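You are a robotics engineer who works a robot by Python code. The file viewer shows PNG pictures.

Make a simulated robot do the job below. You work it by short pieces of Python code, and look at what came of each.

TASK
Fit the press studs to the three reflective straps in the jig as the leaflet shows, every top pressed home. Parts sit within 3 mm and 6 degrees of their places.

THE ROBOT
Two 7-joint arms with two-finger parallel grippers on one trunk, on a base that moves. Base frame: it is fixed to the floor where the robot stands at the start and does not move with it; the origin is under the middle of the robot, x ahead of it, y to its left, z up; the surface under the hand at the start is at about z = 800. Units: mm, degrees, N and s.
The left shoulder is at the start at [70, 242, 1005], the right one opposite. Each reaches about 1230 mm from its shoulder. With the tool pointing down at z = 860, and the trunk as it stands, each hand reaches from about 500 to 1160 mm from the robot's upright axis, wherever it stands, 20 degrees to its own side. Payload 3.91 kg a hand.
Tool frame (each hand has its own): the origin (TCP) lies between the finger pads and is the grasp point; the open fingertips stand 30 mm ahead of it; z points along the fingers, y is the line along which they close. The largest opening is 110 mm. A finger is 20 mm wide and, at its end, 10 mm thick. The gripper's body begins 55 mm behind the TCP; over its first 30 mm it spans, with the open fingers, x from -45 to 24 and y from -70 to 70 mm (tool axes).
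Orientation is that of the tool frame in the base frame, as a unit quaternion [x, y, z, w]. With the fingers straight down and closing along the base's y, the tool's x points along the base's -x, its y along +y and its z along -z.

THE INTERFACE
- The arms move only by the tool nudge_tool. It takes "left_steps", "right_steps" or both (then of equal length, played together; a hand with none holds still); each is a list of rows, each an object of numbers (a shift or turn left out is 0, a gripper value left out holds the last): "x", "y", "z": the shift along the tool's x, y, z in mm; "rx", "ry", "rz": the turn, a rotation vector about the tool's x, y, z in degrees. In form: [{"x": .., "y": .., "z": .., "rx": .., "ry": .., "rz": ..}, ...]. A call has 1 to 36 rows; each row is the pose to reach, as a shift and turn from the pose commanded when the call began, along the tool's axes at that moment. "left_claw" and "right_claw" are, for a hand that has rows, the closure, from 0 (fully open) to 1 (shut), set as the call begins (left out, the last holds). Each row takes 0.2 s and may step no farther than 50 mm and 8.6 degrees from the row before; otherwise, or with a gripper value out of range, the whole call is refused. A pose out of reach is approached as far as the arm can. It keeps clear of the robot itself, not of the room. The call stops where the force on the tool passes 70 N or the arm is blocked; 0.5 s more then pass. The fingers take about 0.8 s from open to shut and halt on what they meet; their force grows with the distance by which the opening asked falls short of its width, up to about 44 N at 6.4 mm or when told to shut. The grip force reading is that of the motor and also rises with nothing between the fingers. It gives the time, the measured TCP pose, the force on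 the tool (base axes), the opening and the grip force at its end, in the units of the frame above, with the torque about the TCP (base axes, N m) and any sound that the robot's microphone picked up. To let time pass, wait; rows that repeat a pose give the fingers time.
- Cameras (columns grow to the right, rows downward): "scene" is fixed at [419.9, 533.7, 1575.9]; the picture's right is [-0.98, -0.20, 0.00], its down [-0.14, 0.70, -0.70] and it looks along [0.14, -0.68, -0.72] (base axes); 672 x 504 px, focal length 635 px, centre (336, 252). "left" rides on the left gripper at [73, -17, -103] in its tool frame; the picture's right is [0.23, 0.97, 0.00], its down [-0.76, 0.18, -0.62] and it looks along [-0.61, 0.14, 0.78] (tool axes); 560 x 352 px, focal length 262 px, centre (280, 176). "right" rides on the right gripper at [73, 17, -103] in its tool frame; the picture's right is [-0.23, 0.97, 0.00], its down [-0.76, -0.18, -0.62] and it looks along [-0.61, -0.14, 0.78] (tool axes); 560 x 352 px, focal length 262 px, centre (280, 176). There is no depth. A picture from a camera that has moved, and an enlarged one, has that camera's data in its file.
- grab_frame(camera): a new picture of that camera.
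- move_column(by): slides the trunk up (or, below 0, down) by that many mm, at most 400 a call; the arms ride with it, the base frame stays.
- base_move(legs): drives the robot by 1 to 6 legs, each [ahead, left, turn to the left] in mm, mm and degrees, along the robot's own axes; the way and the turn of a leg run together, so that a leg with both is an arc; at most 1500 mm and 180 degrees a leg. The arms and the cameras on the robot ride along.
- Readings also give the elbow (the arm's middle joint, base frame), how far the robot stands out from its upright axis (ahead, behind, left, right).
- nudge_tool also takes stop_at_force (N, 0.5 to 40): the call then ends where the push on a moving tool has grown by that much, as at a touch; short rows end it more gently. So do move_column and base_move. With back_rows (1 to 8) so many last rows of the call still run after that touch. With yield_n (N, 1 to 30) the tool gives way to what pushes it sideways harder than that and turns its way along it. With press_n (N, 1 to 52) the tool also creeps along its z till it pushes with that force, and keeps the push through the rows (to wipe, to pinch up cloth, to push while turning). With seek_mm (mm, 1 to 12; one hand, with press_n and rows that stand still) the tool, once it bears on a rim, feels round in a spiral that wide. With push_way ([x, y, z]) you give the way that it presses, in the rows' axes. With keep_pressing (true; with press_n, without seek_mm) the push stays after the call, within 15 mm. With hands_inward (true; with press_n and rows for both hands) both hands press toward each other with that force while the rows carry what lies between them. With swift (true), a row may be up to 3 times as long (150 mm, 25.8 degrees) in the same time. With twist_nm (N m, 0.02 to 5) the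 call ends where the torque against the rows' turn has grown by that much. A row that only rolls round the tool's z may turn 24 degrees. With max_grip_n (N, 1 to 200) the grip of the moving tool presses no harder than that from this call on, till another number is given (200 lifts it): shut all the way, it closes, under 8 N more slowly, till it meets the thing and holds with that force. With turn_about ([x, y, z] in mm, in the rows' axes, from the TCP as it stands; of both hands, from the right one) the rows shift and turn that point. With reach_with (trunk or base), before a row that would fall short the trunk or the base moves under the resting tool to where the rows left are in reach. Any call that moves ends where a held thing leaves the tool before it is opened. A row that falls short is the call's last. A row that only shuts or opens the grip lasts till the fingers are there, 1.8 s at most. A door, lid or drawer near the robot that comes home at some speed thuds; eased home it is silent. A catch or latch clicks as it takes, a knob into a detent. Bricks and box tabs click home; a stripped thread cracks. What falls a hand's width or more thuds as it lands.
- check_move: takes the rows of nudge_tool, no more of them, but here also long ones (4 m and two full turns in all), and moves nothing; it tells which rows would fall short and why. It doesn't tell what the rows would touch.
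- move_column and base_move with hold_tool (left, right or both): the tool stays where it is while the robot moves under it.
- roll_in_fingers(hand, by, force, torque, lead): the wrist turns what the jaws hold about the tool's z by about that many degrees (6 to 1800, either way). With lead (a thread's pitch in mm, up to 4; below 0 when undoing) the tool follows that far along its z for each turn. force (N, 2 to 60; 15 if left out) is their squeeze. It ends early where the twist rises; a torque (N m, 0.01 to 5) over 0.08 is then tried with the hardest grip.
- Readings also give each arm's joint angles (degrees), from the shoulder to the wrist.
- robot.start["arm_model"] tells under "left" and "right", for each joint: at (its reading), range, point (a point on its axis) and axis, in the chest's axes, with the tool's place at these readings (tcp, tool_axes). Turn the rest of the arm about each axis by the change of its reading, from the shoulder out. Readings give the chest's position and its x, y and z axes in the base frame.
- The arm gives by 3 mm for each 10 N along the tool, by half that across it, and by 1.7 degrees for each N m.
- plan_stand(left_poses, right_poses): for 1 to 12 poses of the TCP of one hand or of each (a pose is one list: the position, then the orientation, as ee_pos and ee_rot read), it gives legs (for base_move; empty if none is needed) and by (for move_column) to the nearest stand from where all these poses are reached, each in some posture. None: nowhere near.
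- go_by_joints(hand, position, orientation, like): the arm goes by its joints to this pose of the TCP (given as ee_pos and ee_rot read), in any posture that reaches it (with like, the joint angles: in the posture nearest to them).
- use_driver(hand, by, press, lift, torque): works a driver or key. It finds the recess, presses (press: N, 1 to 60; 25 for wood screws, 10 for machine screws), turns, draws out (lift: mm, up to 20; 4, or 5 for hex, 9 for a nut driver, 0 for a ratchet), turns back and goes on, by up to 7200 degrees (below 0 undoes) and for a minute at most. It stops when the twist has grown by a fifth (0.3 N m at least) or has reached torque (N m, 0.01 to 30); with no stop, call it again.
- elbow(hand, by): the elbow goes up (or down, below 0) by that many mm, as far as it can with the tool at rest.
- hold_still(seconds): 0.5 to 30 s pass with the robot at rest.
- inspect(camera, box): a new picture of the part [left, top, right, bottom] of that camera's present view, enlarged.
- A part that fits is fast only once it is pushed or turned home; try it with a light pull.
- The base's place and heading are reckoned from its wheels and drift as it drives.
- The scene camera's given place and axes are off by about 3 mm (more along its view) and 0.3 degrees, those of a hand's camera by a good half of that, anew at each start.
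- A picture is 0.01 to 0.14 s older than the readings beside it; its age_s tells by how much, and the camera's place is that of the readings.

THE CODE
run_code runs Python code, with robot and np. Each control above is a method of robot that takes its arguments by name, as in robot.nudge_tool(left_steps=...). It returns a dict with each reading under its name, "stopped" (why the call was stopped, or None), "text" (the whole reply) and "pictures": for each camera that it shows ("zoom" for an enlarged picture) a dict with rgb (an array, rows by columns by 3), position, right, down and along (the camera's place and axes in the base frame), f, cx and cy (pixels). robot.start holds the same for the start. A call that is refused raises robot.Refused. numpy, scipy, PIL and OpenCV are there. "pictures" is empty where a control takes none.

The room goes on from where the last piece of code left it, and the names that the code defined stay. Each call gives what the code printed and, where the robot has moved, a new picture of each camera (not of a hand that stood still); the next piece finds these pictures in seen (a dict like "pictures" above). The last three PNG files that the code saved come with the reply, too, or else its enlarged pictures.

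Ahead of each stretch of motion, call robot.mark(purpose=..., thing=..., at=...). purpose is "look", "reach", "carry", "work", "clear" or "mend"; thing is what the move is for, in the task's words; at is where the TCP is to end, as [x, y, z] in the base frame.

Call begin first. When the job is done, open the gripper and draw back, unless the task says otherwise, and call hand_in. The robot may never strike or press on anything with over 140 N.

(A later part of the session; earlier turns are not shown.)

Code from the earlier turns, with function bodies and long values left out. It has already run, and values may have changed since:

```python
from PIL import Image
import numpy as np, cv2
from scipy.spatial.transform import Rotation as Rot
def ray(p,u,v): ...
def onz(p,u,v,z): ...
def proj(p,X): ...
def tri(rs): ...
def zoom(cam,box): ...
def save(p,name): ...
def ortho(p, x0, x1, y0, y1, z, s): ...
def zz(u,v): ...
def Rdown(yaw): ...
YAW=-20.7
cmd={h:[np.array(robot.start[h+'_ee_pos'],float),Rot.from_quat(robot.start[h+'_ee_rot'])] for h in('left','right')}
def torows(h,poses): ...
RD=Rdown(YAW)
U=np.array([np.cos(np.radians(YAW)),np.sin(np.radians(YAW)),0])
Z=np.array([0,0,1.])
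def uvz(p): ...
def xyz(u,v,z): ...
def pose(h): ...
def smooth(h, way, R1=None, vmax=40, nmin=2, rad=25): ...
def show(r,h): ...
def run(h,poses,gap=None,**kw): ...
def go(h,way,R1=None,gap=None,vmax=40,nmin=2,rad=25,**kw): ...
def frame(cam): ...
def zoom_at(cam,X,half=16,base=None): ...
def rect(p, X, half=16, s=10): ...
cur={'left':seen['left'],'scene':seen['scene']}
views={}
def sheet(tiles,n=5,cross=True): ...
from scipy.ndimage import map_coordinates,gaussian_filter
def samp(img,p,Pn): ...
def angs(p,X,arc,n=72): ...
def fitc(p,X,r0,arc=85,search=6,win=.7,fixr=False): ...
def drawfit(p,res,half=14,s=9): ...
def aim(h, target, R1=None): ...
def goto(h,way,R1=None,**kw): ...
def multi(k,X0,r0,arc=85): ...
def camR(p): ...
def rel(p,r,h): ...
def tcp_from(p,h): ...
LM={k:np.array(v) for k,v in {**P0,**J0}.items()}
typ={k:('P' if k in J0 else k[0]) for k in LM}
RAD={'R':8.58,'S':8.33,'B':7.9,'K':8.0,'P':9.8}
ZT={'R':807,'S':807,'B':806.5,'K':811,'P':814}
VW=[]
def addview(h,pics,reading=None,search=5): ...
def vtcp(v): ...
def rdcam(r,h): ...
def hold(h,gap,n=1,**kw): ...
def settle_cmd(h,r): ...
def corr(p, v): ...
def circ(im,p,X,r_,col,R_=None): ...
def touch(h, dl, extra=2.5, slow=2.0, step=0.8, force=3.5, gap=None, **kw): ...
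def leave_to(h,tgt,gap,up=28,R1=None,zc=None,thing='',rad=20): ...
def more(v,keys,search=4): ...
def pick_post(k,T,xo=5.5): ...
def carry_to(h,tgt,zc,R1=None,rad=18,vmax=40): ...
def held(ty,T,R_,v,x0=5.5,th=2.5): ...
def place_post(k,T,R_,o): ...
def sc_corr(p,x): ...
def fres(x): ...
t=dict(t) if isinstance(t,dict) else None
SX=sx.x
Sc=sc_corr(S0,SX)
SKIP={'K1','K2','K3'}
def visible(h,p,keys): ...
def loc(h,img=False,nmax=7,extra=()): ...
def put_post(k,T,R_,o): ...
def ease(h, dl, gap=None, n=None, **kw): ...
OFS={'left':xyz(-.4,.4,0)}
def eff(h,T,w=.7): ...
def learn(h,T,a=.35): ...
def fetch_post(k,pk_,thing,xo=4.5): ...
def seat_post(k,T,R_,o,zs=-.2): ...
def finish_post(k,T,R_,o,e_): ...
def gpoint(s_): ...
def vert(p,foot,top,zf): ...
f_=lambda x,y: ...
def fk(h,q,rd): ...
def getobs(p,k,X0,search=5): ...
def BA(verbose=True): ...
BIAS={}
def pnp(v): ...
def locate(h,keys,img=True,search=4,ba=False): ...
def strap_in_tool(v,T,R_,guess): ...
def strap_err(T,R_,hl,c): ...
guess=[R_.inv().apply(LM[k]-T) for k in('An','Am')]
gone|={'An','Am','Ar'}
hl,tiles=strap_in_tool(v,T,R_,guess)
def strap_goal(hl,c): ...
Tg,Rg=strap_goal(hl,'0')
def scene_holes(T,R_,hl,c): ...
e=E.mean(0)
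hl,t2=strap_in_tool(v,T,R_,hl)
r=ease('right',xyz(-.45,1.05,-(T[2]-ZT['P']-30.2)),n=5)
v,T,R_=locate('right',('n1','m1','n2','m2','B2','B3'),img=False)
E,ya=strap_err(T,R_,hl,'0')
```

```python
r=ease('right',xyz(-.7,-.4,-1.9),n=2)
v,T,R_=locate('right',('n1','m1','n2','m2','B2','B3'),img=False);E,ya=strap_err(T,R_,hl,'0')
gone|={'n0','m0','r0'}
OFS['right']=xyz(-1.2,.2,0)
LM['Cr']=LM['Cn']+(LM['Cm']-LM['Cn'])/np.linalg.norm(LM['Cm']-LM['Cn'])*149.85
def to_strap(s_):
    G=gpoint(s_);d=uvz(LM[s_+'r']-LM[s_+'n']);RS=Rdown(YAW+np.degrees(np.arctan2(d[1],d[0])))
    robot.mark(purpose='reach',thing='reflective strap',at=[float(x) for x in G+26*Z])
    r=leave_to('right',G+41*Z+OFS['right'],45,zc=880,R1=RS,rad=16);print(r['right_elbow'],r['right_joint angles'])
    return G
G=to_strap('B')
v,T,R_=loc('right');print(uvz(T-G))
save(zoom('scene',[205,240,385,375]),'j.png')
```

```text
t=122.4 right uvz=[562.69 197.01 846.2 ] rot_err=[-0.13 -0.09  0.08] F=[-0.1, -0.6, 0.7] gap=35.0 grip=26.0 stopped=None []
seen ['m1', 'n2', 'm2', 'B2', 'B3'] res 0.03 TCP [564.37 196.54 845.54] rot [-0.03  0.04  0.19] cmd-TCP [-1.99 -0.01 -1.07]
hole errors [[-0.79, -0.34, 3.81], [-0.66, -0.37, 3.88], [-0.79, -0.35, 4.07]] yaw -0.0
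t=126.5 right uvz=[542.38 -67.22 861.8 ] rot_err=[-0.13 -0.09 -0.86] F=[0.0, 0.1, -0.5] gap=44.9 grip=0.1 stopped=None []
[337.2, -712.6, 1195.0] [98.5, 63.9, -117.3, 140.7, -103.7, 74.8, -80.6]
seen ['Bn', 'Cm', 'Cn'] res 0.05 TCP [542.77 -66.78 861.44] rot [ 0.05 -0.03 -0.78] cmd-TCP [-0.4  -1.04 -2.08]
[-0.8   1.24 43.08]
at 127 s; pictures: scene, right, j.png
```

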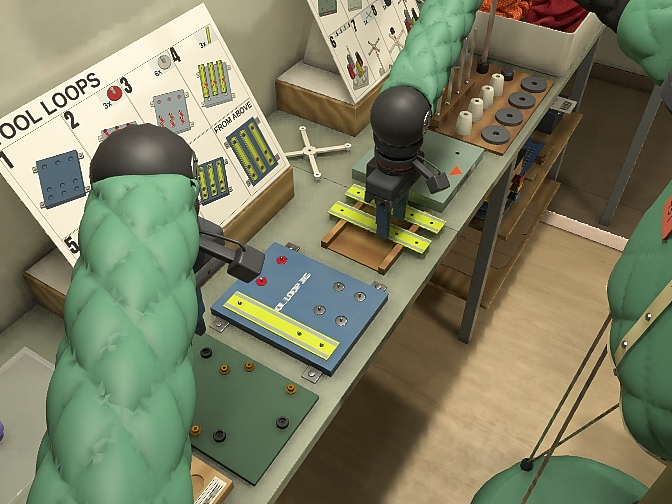

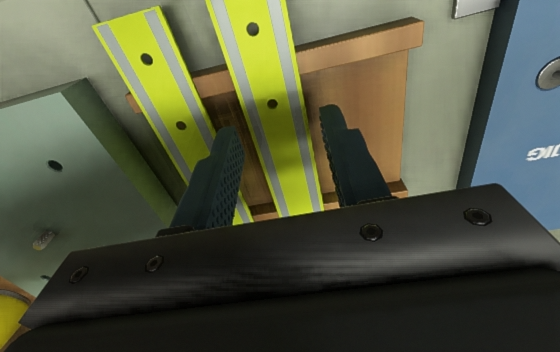

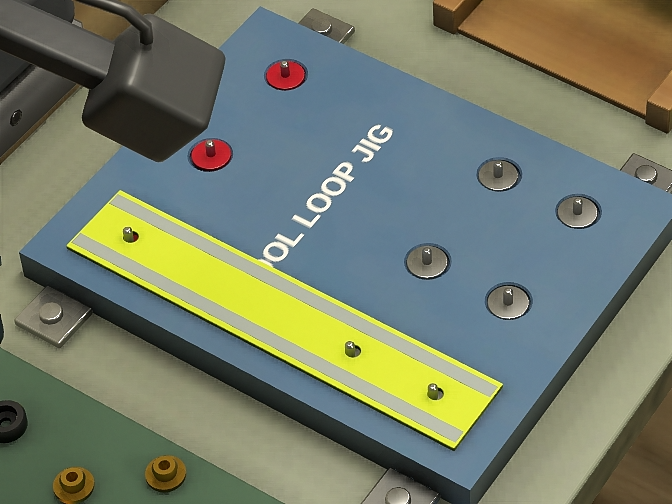

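```python
def take_strap(s_,c,G,T,marks_pick,marks_put):
    dl=G+26*Z-eff('right',T,.5);dl-=(dl@U)*U
    ease('right',dl)
    v,T,R_=locate('right',[s_+'n',s_+'m']+marks_pick,img=False);print(uvz(T-G))
    assert abs(uvz(T-G)[1])<2.5 and 24<uvz(T-G)[2]<27.3
    guess=[R_.inv().apply(LM[s_+k]-T) for k in'nm']
    r=hold('right',0);assert 31<r['right_finger_gap']<37
    gone.update({s_+k for k in'nmr'})
    for g_ in guess:g_[1]=.4
    hl=np.array(guess);Tg,Rg=strap_goal(hl,c)
    robot.mark(purpose='carry',thing='reflective strap',at=[float(x) for x in Tg])
    r=carry_to('right',Tg+11*Z+OFS['right'],880,R1=Rg,rad=18,vmax=35)
    v,T,R_=locate('right',marks_put,img=False)
    hl,t2=strap_in_tool(v,T,R_,hl);E,ya=strap_err(T,R_,hl,c)
    save(sheet(t2,2,False),'s.png')
    return v,T,R_,hl,E
v,T,R_,hl,E=take_strap('B','1',G,T,['Cn','Cm'],['n2','m2','B2','B3'])
```

```text
t=128.0 right uvz=[541.12 -66.74 842.5 ] rot_err=[-0.13 -0.09 -0.86] F=[-0.4, -0.3, -0.9] gap=44.9 grip=0.0 stopped=None []
seen ['Bn', 'Bm', 'Cn', 'Cm'] res 0.06 TCP [542.07 -67.56 842.81] rot [-0.04 -0.   -0.81] cmd-TCP [ 0.3  -0.88 -0.53]
[-1.5   0.46 24.45]
t=129.2 right uvz=[541.11 -68.13 843.3 ] rot_err=[ 0.18 -0.27 -1.2 ] F=[-0.4, -0.1, -0.3] gap=35.1 grip=25.5 stopped=None []
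t=132.8 right uvz=[562.87 142.78 858.2 ] rot_err=[-0.15 -0.2   0.08] F=[0.9, 0.6, 0.4] gap=35.0 grip=25.7 stopped=None []
seen ['n2', 'm2', 'B2', 'B3'] res 0.02 TCP [564.7  142.24 856.39] rot [ 0.03 -0.17  0.16] cmd-TCP [-2.45 -1.16  0.48]
holes in tool [50.7   0.66 24.44] [11.51  0.39 24.45] 39.191236462619855
hole errors [[1.11, 1.61, 15.96], [1.28, 1.32, 16.05], [1.11, 0.7, 16.3]] yaw -0.35
at 133 s; pictures: scene, right, s.png
```

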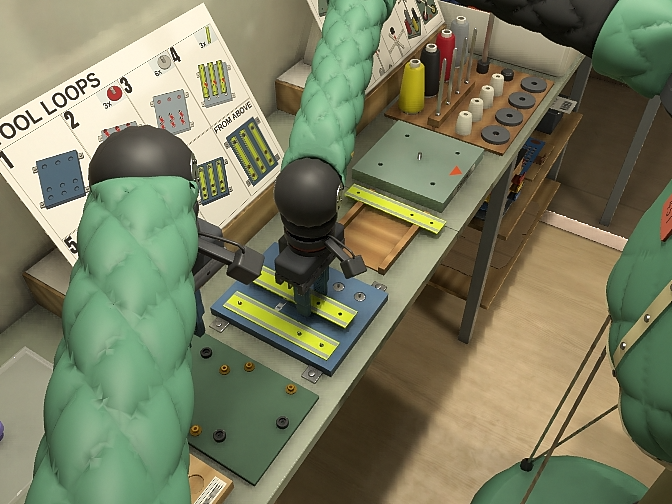

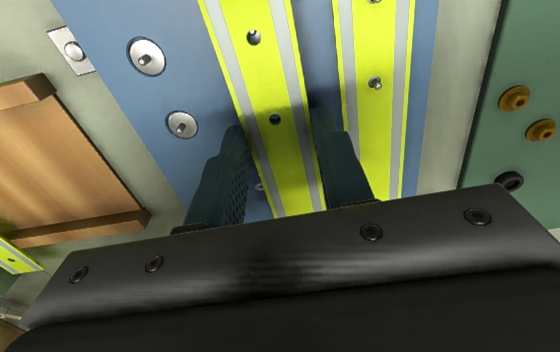

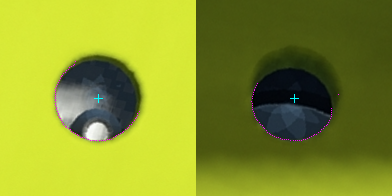

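```python
def ease(h,dl,gap=None,n=None,dyaw=0,**kw):
    c0,Rc=cmd[h][0].copy(),cmd[h][1];dl=np.asarray(dl,float)
    n=n or int(np.clip(np.ceil(abs(dl[2])/4)+2,3,6));s=np.arange(1,n+1)/n
    sz=(1-np.cos(np.pi*s))/2;sx=np.minimum(1,s*2.2)
    return run(h,[(c0+dl*[a,a,b],Rot.from_euler('z',dyaw*a,degrees=True)*Rc) for a,b in zip(sx,sz)],gap,**kw)
def strap_phase1(c,T,R_,hl,E,marks):
    E,ya=strap_err(T,R_,hl,c);e=E[1]*.9+E[2]*.1+(eff('right',T,.5)-T)
    ease('right',-e*[1,1,0]-(e[2]-10.6)*Z,dyaw=-ya)
    v,T,R_=locate('right',marks,img=False)
    hl,t2=strap_in_tool(v,T,R_,hl);E,ya=strap_err(T,R_,hl,c);save(sheet(t2,2,False),'s.png')
    return v,T,R_,hl,E
v,T,R_,hl,E=strap_phase1('1',T,R_,hl,E,['n2','m2','B2','B3'])
```

```text
hole errors [[1.11, 1.61, 15.96], [1.28, 1.32, 16.05], [1.11, 0.7, 16.3]] yaw -0.35
t=133.8 right uvz=[562.42 140.58 851.6 ] rot_err=[-0.15 -0.2   0.08] F=[0.0, -0.9, -0.8] gap=35.0 grip=25.3 stopped=None []
seen ['n2', 'm2', 'B2'] res 0.02 TCP [564.22 140.93 850.98] rot [ 0.06 -0.1   0.15] cmd-TCP [-2.61 -0.42  0.41]
holes in tool [50.69  0.66 24.44] [11.51  0.4  24.45] 39.18630979793414
hole errors [[0.61, 0.31, 10.62], [0.77, 0.02, 10.66], [0.61, -0.56, 10.75]] yaw -0.33
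at 134 s; pictures: scene, right, s.png
```

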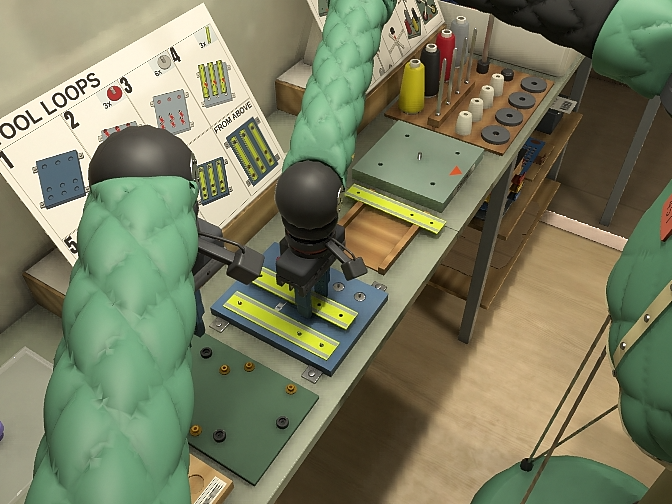

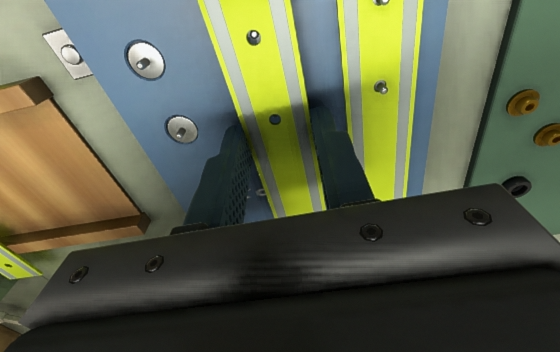

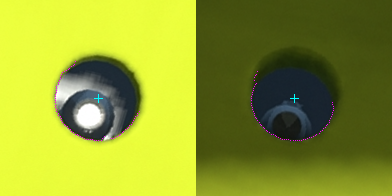

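```python
r=ease('right',xyz(-.6,.1,-(T[2]-ZT['P']-29.6)),n=4)
v,T,R_=locate('right',['n2','m2','B2','B3'],img=False);E,ya=strap_err(T,R_,hl,'1')
tiles=[]
for k in('n0','m0'):
    X=LM[k]+2.1*Z;p=corr(zoom_at('right',X-v['x'][:3]),v);res=fitc(p,X,RAD['H'],arc=[(70,290)],search=2,win=.4,fixr=True);print(k,uvz(res[0]),res[2],len(res[3]));tiles.append(drawfit(p,res,7,14))
for k in('n0','m0','n1','m1','n2','m2'):
    X=LM[k]+7.3*Z;p=corr(zoom_at('right',X-v['x'][:3]),v);res=fitc(p,X,1.2,arc=180,search=1.5,win=.3);print(k,uvz(res[0]-X),res[1:3],len(res[3]));tiles.append(drawfit(p,res,7,14))
save(sheet(tiles,4,False),'s.png')
save(zoom_at('scene',LM['r1']*.5+LM['n1']*.5,65),'g.png')
```

```text
t=135.0 right uvz=[561.68 139.98 847.8 ] rot_err=[-0.15 -0.2   0.08] F=[-0.3, 0.9, 0.5] gap=35.0 grip=25.5 stopped=None []
seen ['n2', 'm2', 'B2'] res 0.02 TCP [563.1  140.42 847.03] rot [ 0.03 -0.22  0.18] cmd-TCP [-2.09  0.19 -1.15]
hole errors [[-0.46, -0.22, 6.56], [-0.29, -0.49, 6.68], [-0.46, -1.03, 7.02]] yaw -0.31
n0 [512.34 197.82 817.96] 0.03536730612917438 29
m0 [550.97 196.8  817.96] 0.010413619826054932 78
n0 [0.57 0.05 0.  ] (np.float64(1.3597748363724569), np.float64(0.050483067338174537)) 54
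m0 [0.2  0.44 0.  ] (np.float64(1.1408350754782886), np.float64(0.02867251141345517)) 60
n1 [-0.01  0.3   0.  ] (np.float64(1.125296576097976), np.float64(0.011945143712334128)) 57
m1 [-0.01 -0.02  0.  ] (np.float64(1.1329975912656467), np.float64(0.008893932455985354)) 72
n2 [0.29 0.54 0.  ] (np.float64(1.0065596733407811), np.float64(0.05049634823102889)) 65
m2 [0.22 0.46 0.  ] (np.float64(0.9642975097852496), np.float64(0.032761491054568825)) 71
at 135 s; pictures: scene, right, s.png, g.png
```

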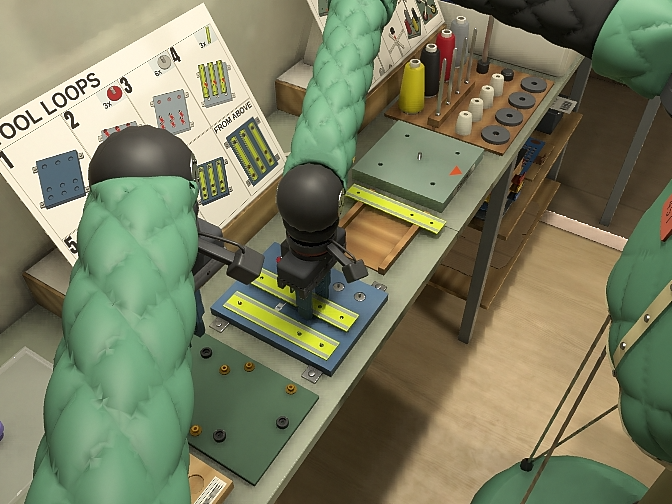

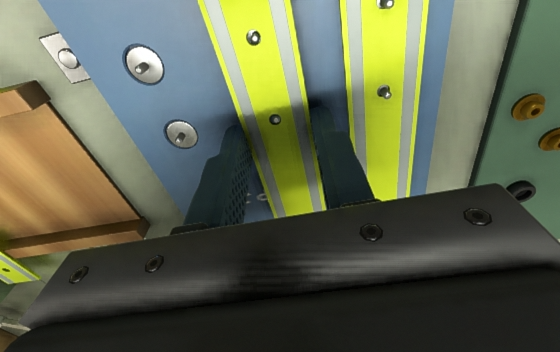

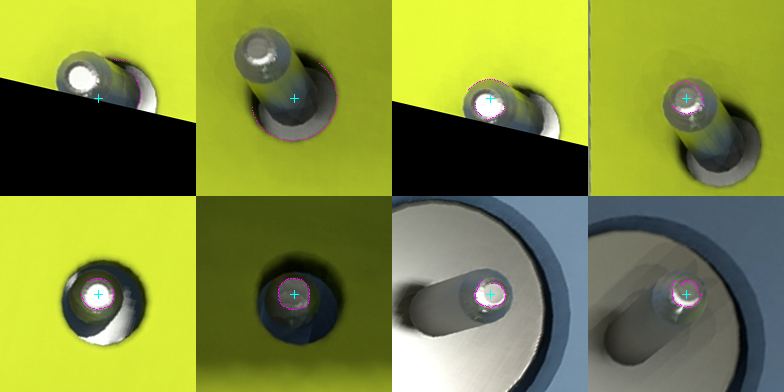

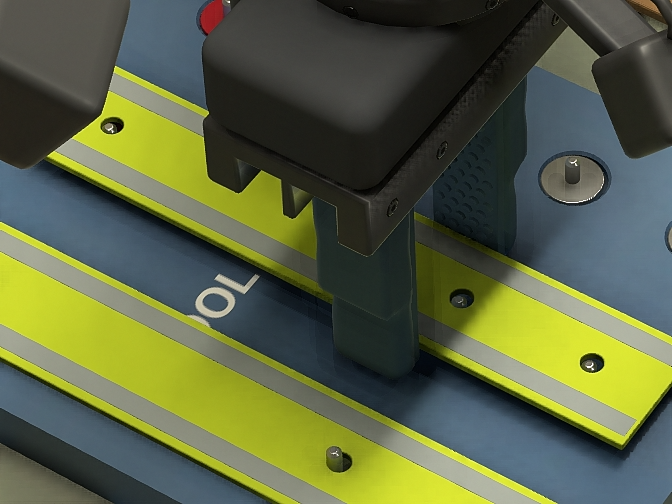

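```python
LM['hm0']=xyz(550.97,196.8,ZT['P']+2.1);typ['hm0']='H'
r=ease('right',xyz(.2,.45,-1.7),n=2)
gone|={'n1','m1','r1','hm0'}
OFS['right']=xyz(-1.5,-.2,0)
G=to_strap('C')
v,T,R_=locate('right',['Cn','Cm'],img=False);print(uvz(T-G))
save(zoom('scene',[205,240,385,375]),'j.png')
```

```text
t=135.5 right uvz=[561.66 142.86 846.3 ] rot_err=[-0.15 -0.2   0.08] F=[-0.2, -2.1, 3.6] gap=35.0 grip=26.0 stopped=None []
t=139.7 right uvz=[ 542.46 -123.74  860.2 ] rot_err=[ 0.32 -0.17 -1.2 ] F=[-0.8, -0.6, -0.5] gap=45.1 grip=0.1 stopped=None []
[259.2, -748.9, 1183.1] [99.9, 73.0, -118.8, 142.6, -104.4, 75.7, -87.3]
seen ['Cn', 'Cm'] res 0.02 TCP [ 542.81 -124.82  859.27] rot [ 0.4  -0.12 -1.27] cmd-TCP [-0.95 -0.92  0.08]
[-0.55  0.72 40.92]
at 140 s; pictures: scene, right, j.png
```

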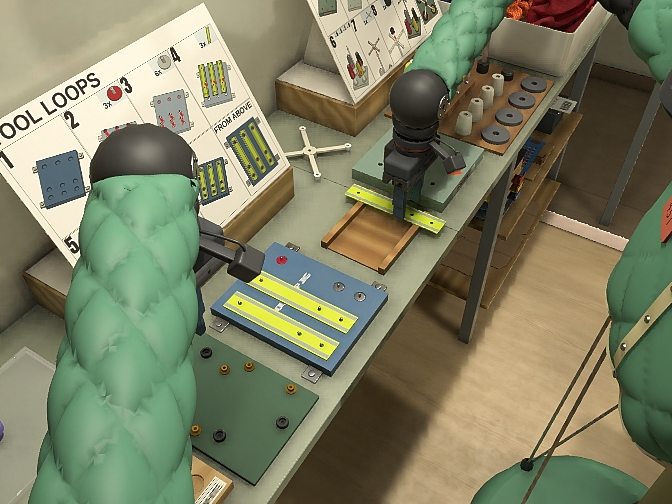

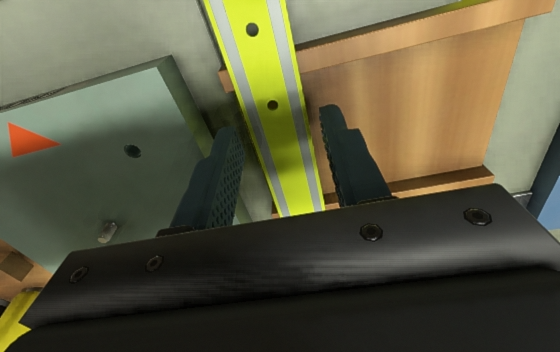

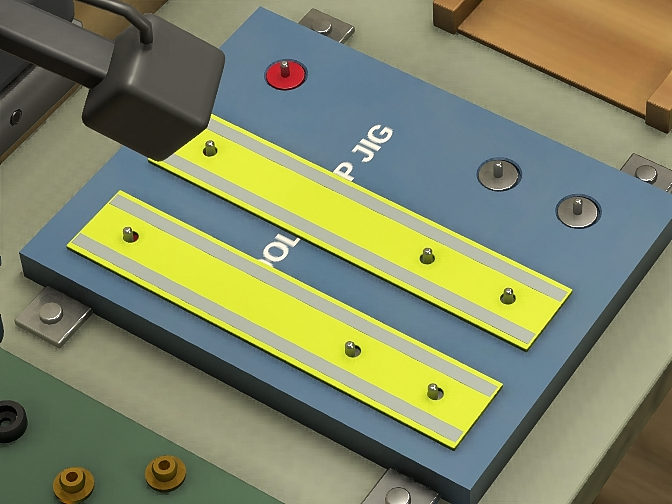

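```python
pc=corr(cur['right'],v)
for uv in[(352.5,180),(441,213)]:print('foot',uvz(onz(Sc,*uv,800)))
print('corner top',[uvz(x) for x in [tri([ray(Sc,443.5,203),ray(pc,156,67)])[0]]])
print('foot by hand cam',uvz(onz(pc,171,57,800)),uvz(onz(pc,213,138,800)))
save(zoom('right',[120,40,300,220]),'f.png');save(zoom('scene',[345,160,455,242]),'g.png')
```

```text
foot [ 678.66 -170.48  800.  ]
foot [ 494.33 -175.47  800.  ]
corner top [array([ 493.26, -174.96,  825.08])]
foot by hand cam [ 495.28 -176.18  800.  ] [ 550.59 -174.48  800.  ]
at 140 s; pictures: f.png, g.png
```

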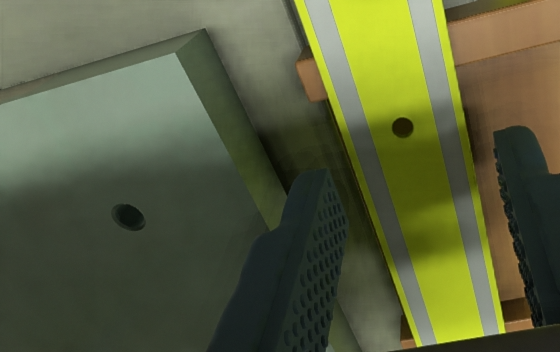

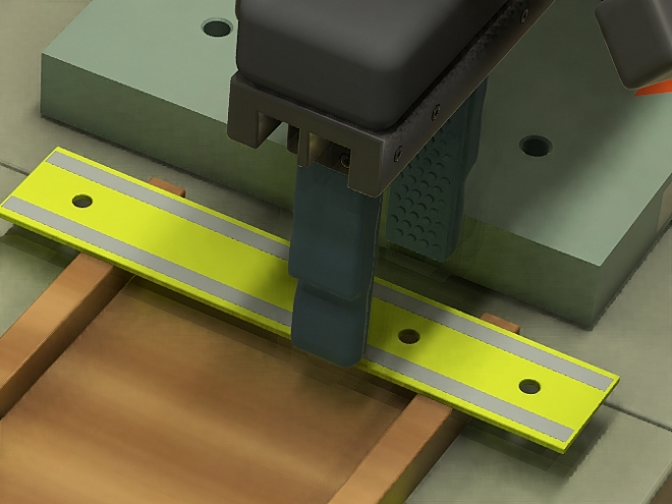

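```python
RAD['T']=1.13;ZT['T']=ZT['P']+7.3
for k,d in dict(n0=(.3,.3),m0=(.2,.44),n1=(0,.3),m1=(0,0),n2=(.29,.54),m2=(.22,.46),r0=(0,0),r1=(0,0),r2=(0,0)).items():
    LM['t'+k]=LM[k]+xyz(*d,7.3);typ['t'+k]='T';SKIP.add('t'+k)
def fit_tip(p,X0,search=2.5):
    # flat top (r 1.13) together with the far outline of the post's shoulder (r 2.0, 0.8 lower)
    img=gaussian_filter(np.sqrt(p['rgb'].astype(float)),(1,1,0));X=np.array(X0,float)
    A1=angs(p,X,180,48);A2=angs(p,X,95,40);D1,D2=[np.stack([np.cos(A),np.sin(A),0*A],-1) for A in(A1,A2)]
    for s_,stp in((search,.15),(.2,.025)):
        g=np.arange(-s_,s_+.001,stp);G_=np.stack(np.meshgrid(g,g,[0.],indexing='ij'),-1).reshape(-1,3);sc=0
        for D,r_,dz,w in((D1,1.13,0,.7),(D2,2.0,-.8,1)):
            a_,o1=samp(img,p,X+dz*Z+G_[:,None]+D*(r_+.15));b_,o2=samp(img,p,X+dz*Z+G_[:,None]+D*(r_-.15))
            sc=sc+w*(np.sqrt(np.linalg.norm(a_-b_,axis=-1))*o1*o2).mean(1)
        X=X+G_[sc.argmax()]
    E=np.vstack([X+D1*1.13]);return X,1.13,0.,E,sc.max()
def getobs(p,k,X0,search=5):
    ty=typ[k]
    if ty=='T':
        res=fit_tip(p,X0,3.5);X,r_=res[:2];uv=proj(p,X);ok=res[4]>1.3 and 15<uv[0]<545 and 15<uv[1]<337;res=res[:4]
    else:
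        res=fitc(p,X0,RAD[ty],arc=180 if ty in 'PH' else 88,search=search,win=.5 if ty in 'PH' else .7)
        X,r_,e_,E=res;ok=np.isfinite(r_) and e_<.06 and len(E)>50 and abs(r_-RAD[ty])<.3
    d=camR(p).inv().apply(X-p['position']);n=np.linalg.norm(d)
    return ok,(d/n,r_/n),res
def addview(h,pics,reading=None,search=5):
    v={'h':h,'obs':{},'rd':reading};tiles=[]
    for k,p in pics.items():
        ok,ob,res=getobs(p,k,LM[k]-BIAS[h][:3],search);v['p0']=p['position'].copy();v['R0']=camR(p)
        if ok:v['obs'][k]=ob
        t_=drawfit(p,res,*((6.5,14) if typ[k] in'TH' else (13,7)));cv2.putText(t_,k+('' if ok else ' BAD'),(3,14),0,.5,(255,0,0));tiles.append(t_)
    v['x']=np.zeros(6);VW.append(v);return v,tiles
v,T,R_,hl,E=take_strap('C','2',G,T,[],['tn1','tm1','tn0','tm0'])
v,T,R_=locate('right',['tn1','tm1','tn0','tm0']);save(np.array(Image.open('s.png')),'t.png')
hl,t2=strap_in_tool(v,T,R_,hl);E,ya=strap_err(T,R_,hl,'2');save(sheet(t2,2,False),'s.png')
```

```text
t=141.2 right uvz=[ 541.91 -124.27  843.9 ] rot_err=[ 0.2  -0.15 -1.31] F=[0.0, -0.6, -0.2] gap=45.1 grip=0.1 stopped=None []
seen ['Cn', 'Cm'] res 0.01 TCP [ 542.9  -124.62  843.69] rot [ 0.39 -0.14 -1.3 ] cmd-TCP [-1.04 -1.47  0.74]
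[-0.46  0.92 25.34]
t=142.3 right uvz=[ 541.9  -123.95  844.4 ] rot_err=[-0.13 -0.09 -1.45] F=[1.4, 0.4, 2.0] gap=35.2 grip=26.3 stopped=None []
t=145.6 right uvz=[563.15  86.01 857.4 ] rot_err=[-0.29 -0.3   0.08] F=[-0.1, -0.1, -0.3] gap=34.9 grip=25.6 stopped=None []
seen ['tm1', 'tm0'] res 0.03 TCP [564.74  85.03 857.27] rot [-0.07 -0.28  0.14] cmd-TCP [-1.59 -0.28 -0.41]
holes in tool [51.17  0.43 25.34] [12.4   0.49 25.33] 38.76762104124323
hole errors [[0.56, 0.1, 15.81], [0.34, 0.17, 16.02], [0.56, 0.39, 16.59]] yaw 0.11
seen ['tm1', 'tm0'] res 0.03 TCP [564.74  85.03 857.27] rot [-0.07 -0.28  0.14] cmd-TCP [-1.59 -0.28 -0.41]
holes in tool [51.16  0.43 25.34] [12.4   0.49 25.33] 38.7602555965281
hole errors [[0.57, 0.11, 15.81], [0.34, 0.18, 16.02], [0.57, 0.39, 16.59]] yaw 0.11
at 146 s; pictures: scene, right, t.png, s.png
```

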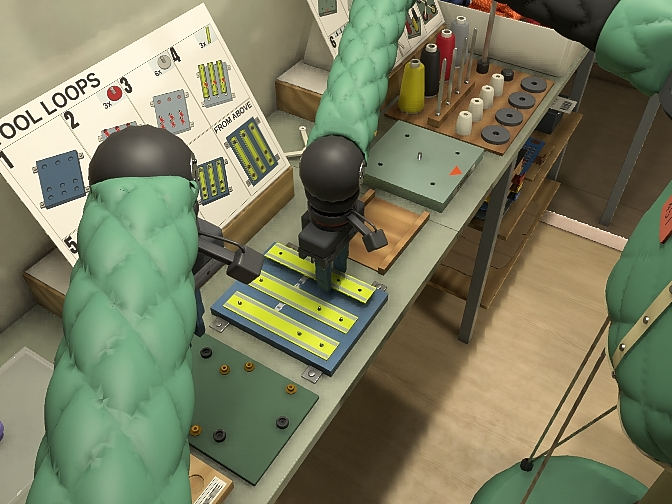

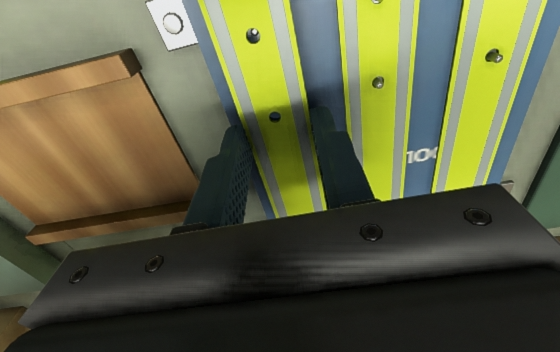

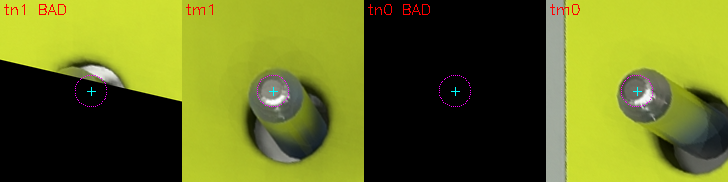

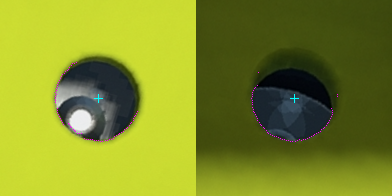

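```python
def see_through(v,T,R_,hl,c):
    out=[];tiles=[]
    for g_,k in zip(hl,'nm'):
        X=LM['t'+k+c];p=corr(zoom_at('right',X-v['x'][:3]),v);res=fit_tip(p,X,1.5);tiles.append(drawfit(p,res[:4],7,14));out.append(uvz(T+R_.apply(g_)-res[0]));print(k,'hole minus tip',out[-1],res[4])
    save(sheet(tiles,2,False),'s.png');return out
r=ease('right',xyz(-.3,.1,-(E[1][2]-10.4)))
v,T,R_=locate('right',['tm1','tm0'],img=False);E,ya=strap_err(T,R_,hl,'2');out=see_through(v,T,R_,hl,'2')
```

```text
t=146.9 right uvz=[563.18  85.38 853.2 ] rot_err=[-0.29 -0.3   0.08] F=[0.5, -0.1, 0.3] gap=34.9 grip=25.6 stopped=None []
seen ['tm1', 'tm0'] res 0.03 TCP [563.79  84.32 852.86] rot [-0.07 -0.2   0.11] cmd-TCP [-0.94  0.53 -1.61]
hole errors [[-0.41, -0.59, 11.46], [-0.64, -0.54, 11.61], [-0.41, -0.39, 12.05]] yaw 0.08
n hole minus tip [-0.68 -0.78  4.16] 3.3589929248602717
m hole minus tip [-1.19 -0.76  4.31] 2.8476147800450207
at 147 s; pictures: scene, right, s.png
```

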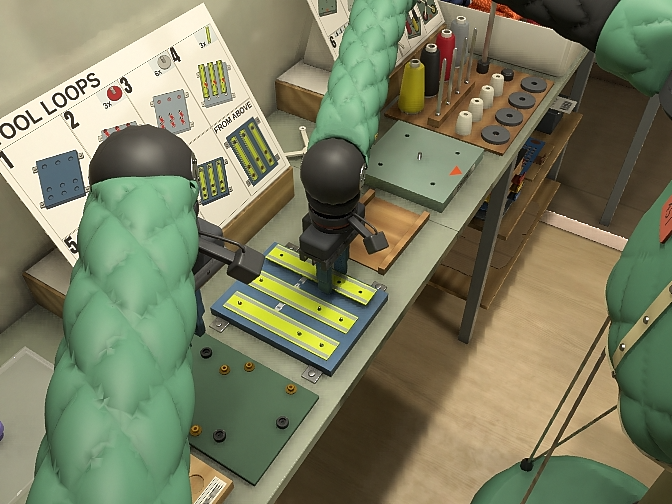

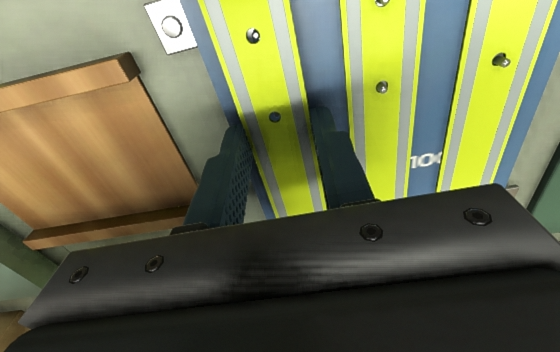

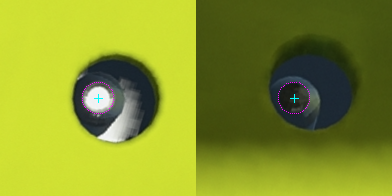

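```python
r=ease('right',xyz(.45,.5,-(T[2]-ZT['P']-29.4)),n=5)
v,T,R_=locate('right',['tm1','tm0','tn1'],img=False);E,ya=strap_err(T,R_,hl,'2');out=see_through(v,T,R_,hl,'2')
save(zoom_at('scene',LM['r2']*.5+LM['n2']*.5,65),'g.png')
```

```text
t=148.3 right uvz=[562.73  85.43 846.3 ] rot_err=[-0.17 -0.32 -0.15] F=[1.6, -0.1, 2.8] gap=34.9 grip=26.0 stopped=None []
seen ['tm1', 'tm0'] res 0.03 TCP [564.89  84.83 846.08] rot [-0.08 -0.33  0.03] cmd-TCP [-1.59  0.53 -2.43]
hole errors [[0.74, 0.0, 4.58], [0.51, -0.0, 4.81], [0.74, -0.0, 5.48]] yaw -0.0
n hole minus tip [ 0.51 -0.12 -2.72] 3.383586223765454
m hole minus tip [-0.   -0.17 -2.49] 3.35361314729155
at 148 s; pictures: scene, right, s.png, g.png
```

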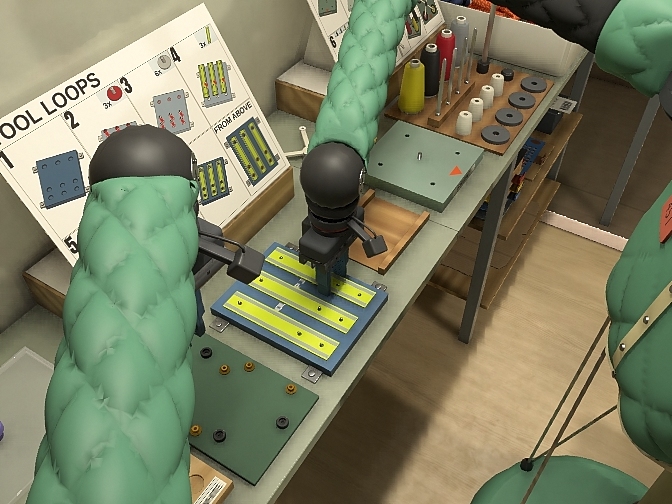

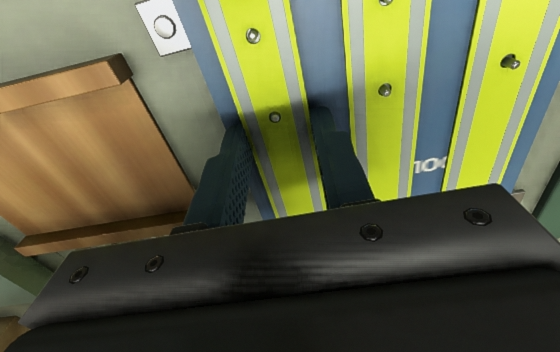

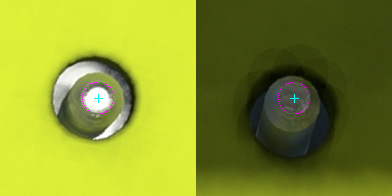

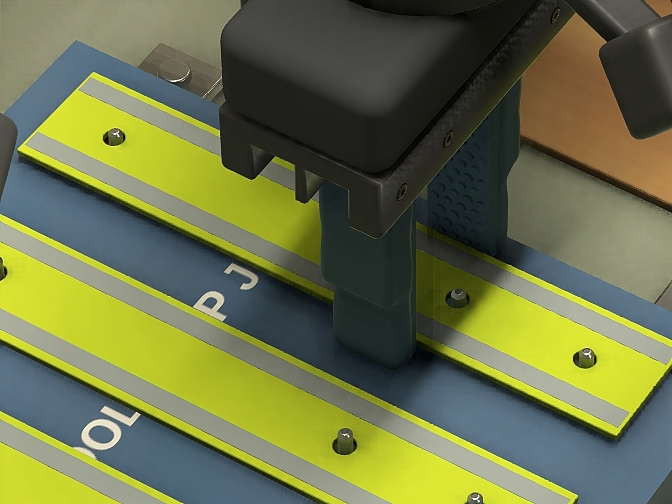

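```python
gone|={'n2','m2','r2'}
pk_=xyz(560,-105,960)
robot.mark(purpose='clear',thing='reflective strap',at=[float(x) for x in pk_])
c0=cmd['right'][0].copy()
r=run('right',[(c0,cmd['right'][1])]+smooth('right',[c0+70*Z,pk_],RD,rad=45),gap=46);print(r['right_elbow'])
save(zoom('scene',[205,240,385,375]),'j.png')
robot.mark(purpose='reach',thing='black socket',at=[float(x) for x in LM['K3']+2*U+23*Z])
r=go('left',[LM['K3']+5*U+90*Z+OFS['left'],LM['K3']+5*U+46*Z+OFS['left']],RD,gap=26,rad=25);print(r['left_elbow'])
v,T,R_=locate('left',['B3','B5','B6','tr0'])
pk3=corr(zoom_at('left',LM['K3'],12),v);save(cv2.resize(pk3['rgb'],None,fx=2,fy=2),'k.png')
```

```text
t=152.1 right uvz=[ 560.15 -104.66  960.  ] rot_err=[0.02 0.11 0.08] F=[0.7, 1.2, 0.2] gap=45.9 grip=0.1 stopped=None []
[266.3, -744.5, 1216.8]
t=154.4 left uvz=[652.16 294.32 862.6 ] rot_err=[ 0.36  0.05 -0.15] F=[0.2, -1.4, 0.4] gap=26.0 grip=0.1 stopped=None []
[537.8, 512.6, 1114.6]
seen ['B3', 'B5', 'B6', 'tr0'] res 0.08 TCP [652.79 294.2  862.82] rot [ 0.09 -0.04 -0.01] cmd-TCP [-1.9   0.55  0.54]
at 154 s; pictures: scene, right, left, j.png, s.png, k.png
```

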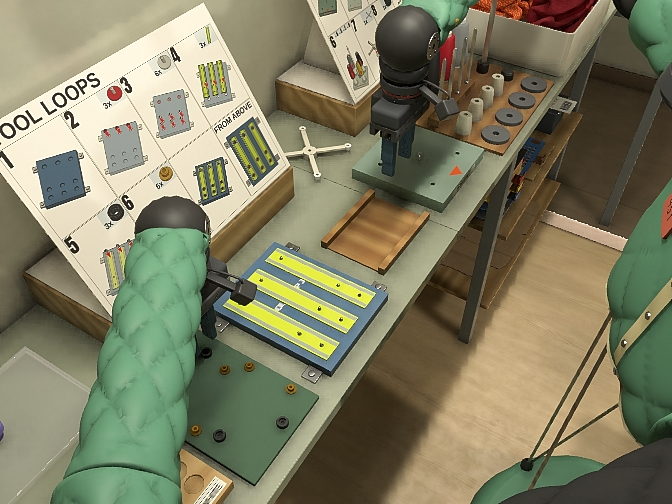

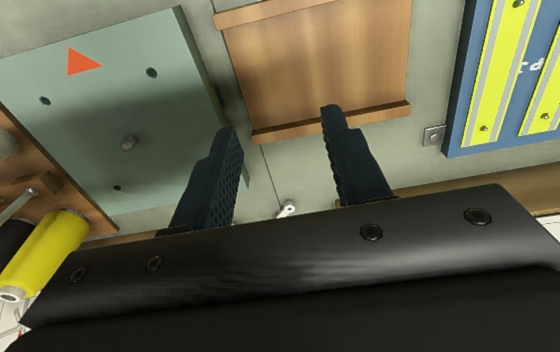

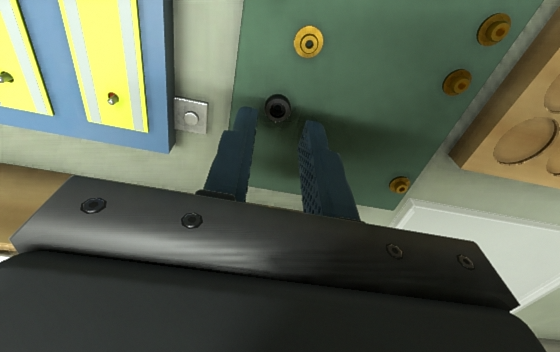

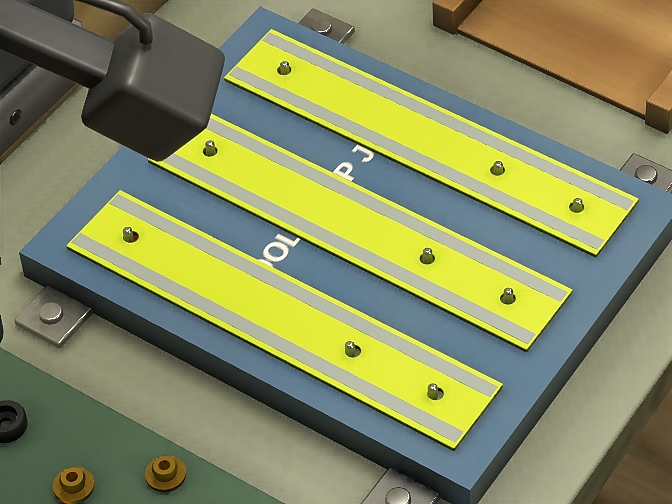

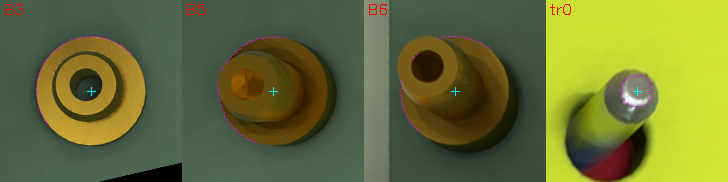

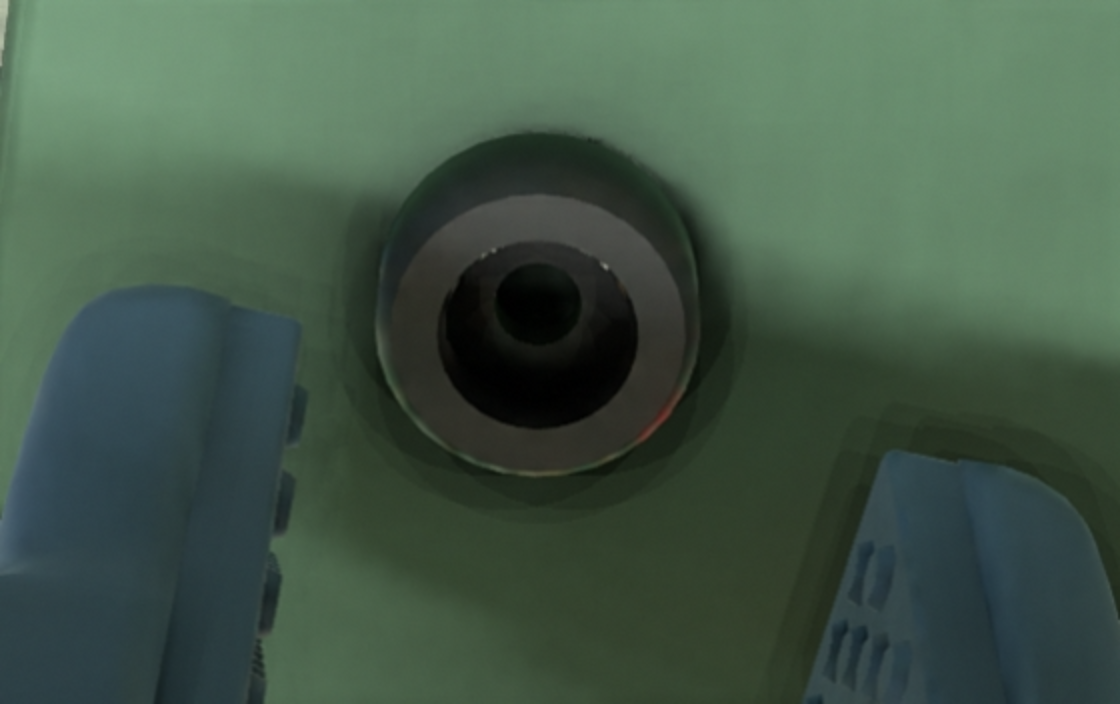

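```python
rs=[];tiles=[]
for p in (corr(views['K3'][0],VW[0]),corr(views['K3'][1],VW[1]),pk3):
    res=fitc(p,LM['K3'],5.1,arc=180,search=2.5,win=.5);print(uvz(res[0]),res[1:3]);d=res[0]-p['position'];rs.append((p['position'],d/np.linalg.norm(d)));tiles.append(drawfit(p,res,13,12))
X,e_=tri(rs);print(uvz(X),e_)
rs=[]
for p in (corr(views['K2'][0],VW[0]),corr(views['K2'][1],VW[1])):
    res=fitc(p,LM['K2'],5.1,arc=180,search=2.5,win=.5);print(uvz(res[0]),res[1:3])
for z in(807.5,808,808.5,809):
    res=fitc(pk3,np.r_[X[:2],z],8.2,arc=[(115,245)],search=0,win=.8);print(z,uvz(res[0]-X),res[1:3])
res=fitc(pk3,np.r_[X[:2],X[2]-1],8.2,arc=85,search=0,win=.7);print(uvz(res[0]-X),res[1:3])
res=fitc(pk3,np.r_[X[:2],X[2]-4],2.2,arc=180,search=1.5,win=.4);print('hole',uvz(res[0]-X),res[1:3]);tiles.append(drawfit(pk3,res,13,12))
save(sheet(tiles,4,False),'s.png')
pb=corr(zoom_at('left',LM['B3'],12),v);pb2=corr(zoom_at('left',LM['B6'],12),v);save(np.hstack([pb['rgb'],pb2['rgb']]),'k.png')
for p,k in((pb,'B3'),(pb2,'B6')):
  for dz in(4,5,6):
    res=fitc(p,LM[k]+dz*Z,2.2,arc=180,search=2,win=.4);print(k,dz,uvz(res[0]-LM[k]),res[1:3])
```

```text
[648.16 293.31 817.36] (np.float64(5.069840153658982), np.float64(0.026772861073101506))
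[647.61 293.46 817.36] (np.float64(5.062675093435983), np.float64(0.014258385911495086))
[648.56 292.53 817.36] (np.float64(5.059568736906368), np.float64(0.015802577116594385))
[649.69 292.8  814.87] [np.float64(0.021800067800139638), np.float64(0.026088272078347255), np.float64(0.03040335288096364)]
[548.58 384.7  817.36] (np.float64(5.114052271710813), np.float64(0.011307450631695914))
[548.58 384.4  817.36] (np.float64(5.076426101170713), np.float64(0.011210106958424504))
807.5 [ 1.    0.47 -7.37] (np.float64(9.010903650973571), np.float64(0.02346400383369751))
808 [ 0.79  0.43 -6.87] (np.float64(8.99159101428948), np.float64(0.03250307522885443))
808.5 [ 0.57  0.38 -6.37] (np.float64(8.963892359510629), np.float64(0.031216734968528392))
809 [ 0.32  0.32 -5.87] (np.float64(8.902801287493881), np.float64(0.03252728243558245))
[-0.03 -0.03 -1.  ] (np.float64(8.432141649769797), np.float64(0.005559523356282625))
hole [-0.01 -0.03 -4.  ] (np.float64(2.2575433513265124), np.float64(0.00946207902224172))
B3 4 [0.09 0.09 4.  ] (np.float64(2.2727601491322305), np.float64(0.017626598413858385))
B3 5 [-0.09 -0.06  5.  ] (np.float64(2.263667374917368), np.float64(0.013140022051231881))
B3 6 [-0.28 -0.21  6.  ] (np.float64(2.249054394278551), np.float64(0.01578959569993521))
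B6 4 [0.67 0.7  4.  ] (np.float64(2.251794406748036), np.float64(0.011436783840767628))
B6 5 [-0.05 -0.1   5.  ] (np.float64(2.2370992172223625), np.float64(0.0104592605431848))
B6 6 [-0.77 -0.91  6.  ] (np.float64(2.221629943945059), np.float64(0.010459244962976788))
at 154 s; pictures: s.png, k.png
```

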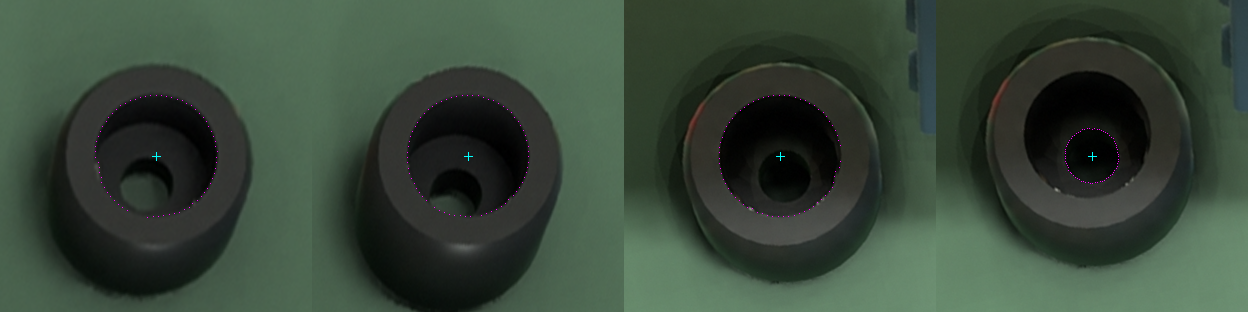

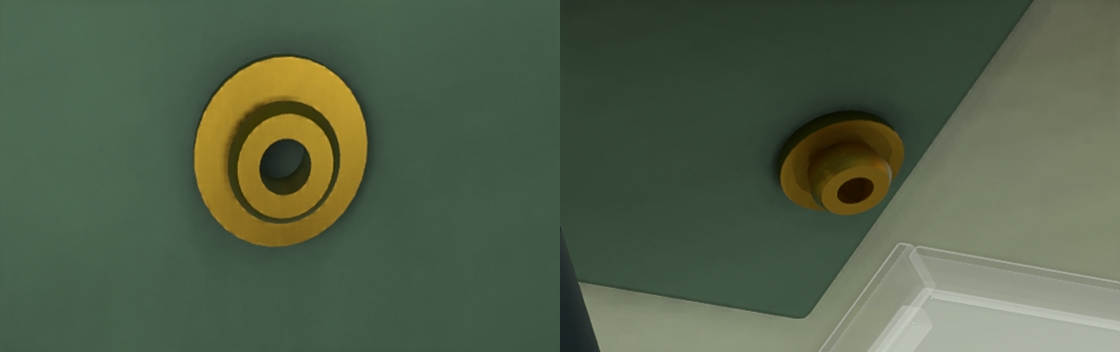

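```python
ZT['K']=814.87;RAD['K']=5.15;LM['K3']=X.copy()
LM['K2']=fitc(corr(views['K2'][1],VW[1]),np.r_[LM['K2'][:2],814.87],5.15,arc=180,search=3,win=.5)[0];print(uvz(LM['K2']))
LM['K1']=np.r_[onz(sc_corr(t,SX),502,323,814.87)];print(uvz(LM['K1']))
for v_ in VW:
    for k in('K2','K3'):v_['obs'].pop(k,None)
def getobs(p,k,X0,search=5):
    ty=typ[k]
    if ty=='T':
        res=fit_tip(p,X0,3.5);X,r_=res[:2];uv=proj(p,X);ok=res[4]>1.3 and 15<uv[0]<545 and 15<uv[1]<337;res=res[:4]
    else:
        full=ty in 'PHKkb'
        res=fitc(p,X0,RAD[ty],arc=180 if full else 88,search=search,win=.5 if full else .7)
        X,r_,e_,E=res;ok=np.isfinite(r_) and e_<.06 and len(E)>50 and abs(r_-RAD[ty])<.3
    d=camR(p).inv().apply(X-p['position']);n=np.linalg.norm(d)
    return ok,(d/n,r_/n),res
def remeasure(v,k,search=2):
    h=v['h'];p=corr(zoom_at(h,LM[k]-v['x'][:3],10),v);ok,ob,res=getobs(p,k,LM[k],search)
    print('re',k,ok,uvz(res[0]-LM[k]),round(float(res[1]),2));return ok,res[0],drawfit(p,res,10,9)
def held_top(v,T,R_,o,ty):
    X=T+R_.apply(o);p=corr(zoom_at('left',X-v['x'][:3],12),v)
    res=fitc(p,X,RAD[ty],arc=180,search=2.5,win=.4);o2=R_.inv().apply(res[0]-T);print('held',o2,round(res[1],3),round(res[2],3),len(res[3]))
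    return o2,p,drawfit(p,res,10,9)
dl=LM['K3']+2.5*U+25.5*Z-eff('left',T,.6)
r=ease('left',dl)
v,T,R_=locate('left',['B3','B5','B6','tr0'],img=False);o=R_.inv().apply(LM['K3']-T);print('part in tool',o);learn('left',T)
assert abs(o[1])<2.5 and 24<o[2]<27
r=hold('left',0,max_grip_n=200)
gone.add('K3')
v,T,R_=locate('left',['B3','B5','B6','tr0'],img=False)
o[1]=0;o,p,tl=held_top(v,T,R_,o,'K');save(p,'f.png');save(tl,'s.png')
```

```text
[549.17 385.14 814.87]
[488.52 326.   814.87]
t=155.9 left uvz=[652.91 293.21 841.2 ] rot_err=[ 0.27  0.18 -0.15] F=[0.0, 0.0, -0.6] gap=26.0 grip=0.0 stopped=None []
seen ['B3', 'B5', 'tr0'] res 0.08 TCP [653.17 293.35 840.49] rot [0.1  0.08 0.  ] cmd-TCP [-2.4   0.32  0.42]
part in tool [ 3.44 -0.58 25.62]
t=156.5 left uvz=[653.19 293.32 841.1 ] rot_err=[ 0.36  0.05 -0.15] F=[0.0, 1.0, 0.1] gap=15.2 grip=44.3 stopped=None []
seen ['B3', 'B5', 'tr0'] res 0.07 TCP [653.46 293.39 840.3 ] rot [ 0.16  0.12 -0.  ] cmd-TCP [-2.69  0.27  0.62]
held [ 3.25  0.15 25.62] 5.18 0.015 72
at 157 s; pictures: scene, left, f.png, s.png
```

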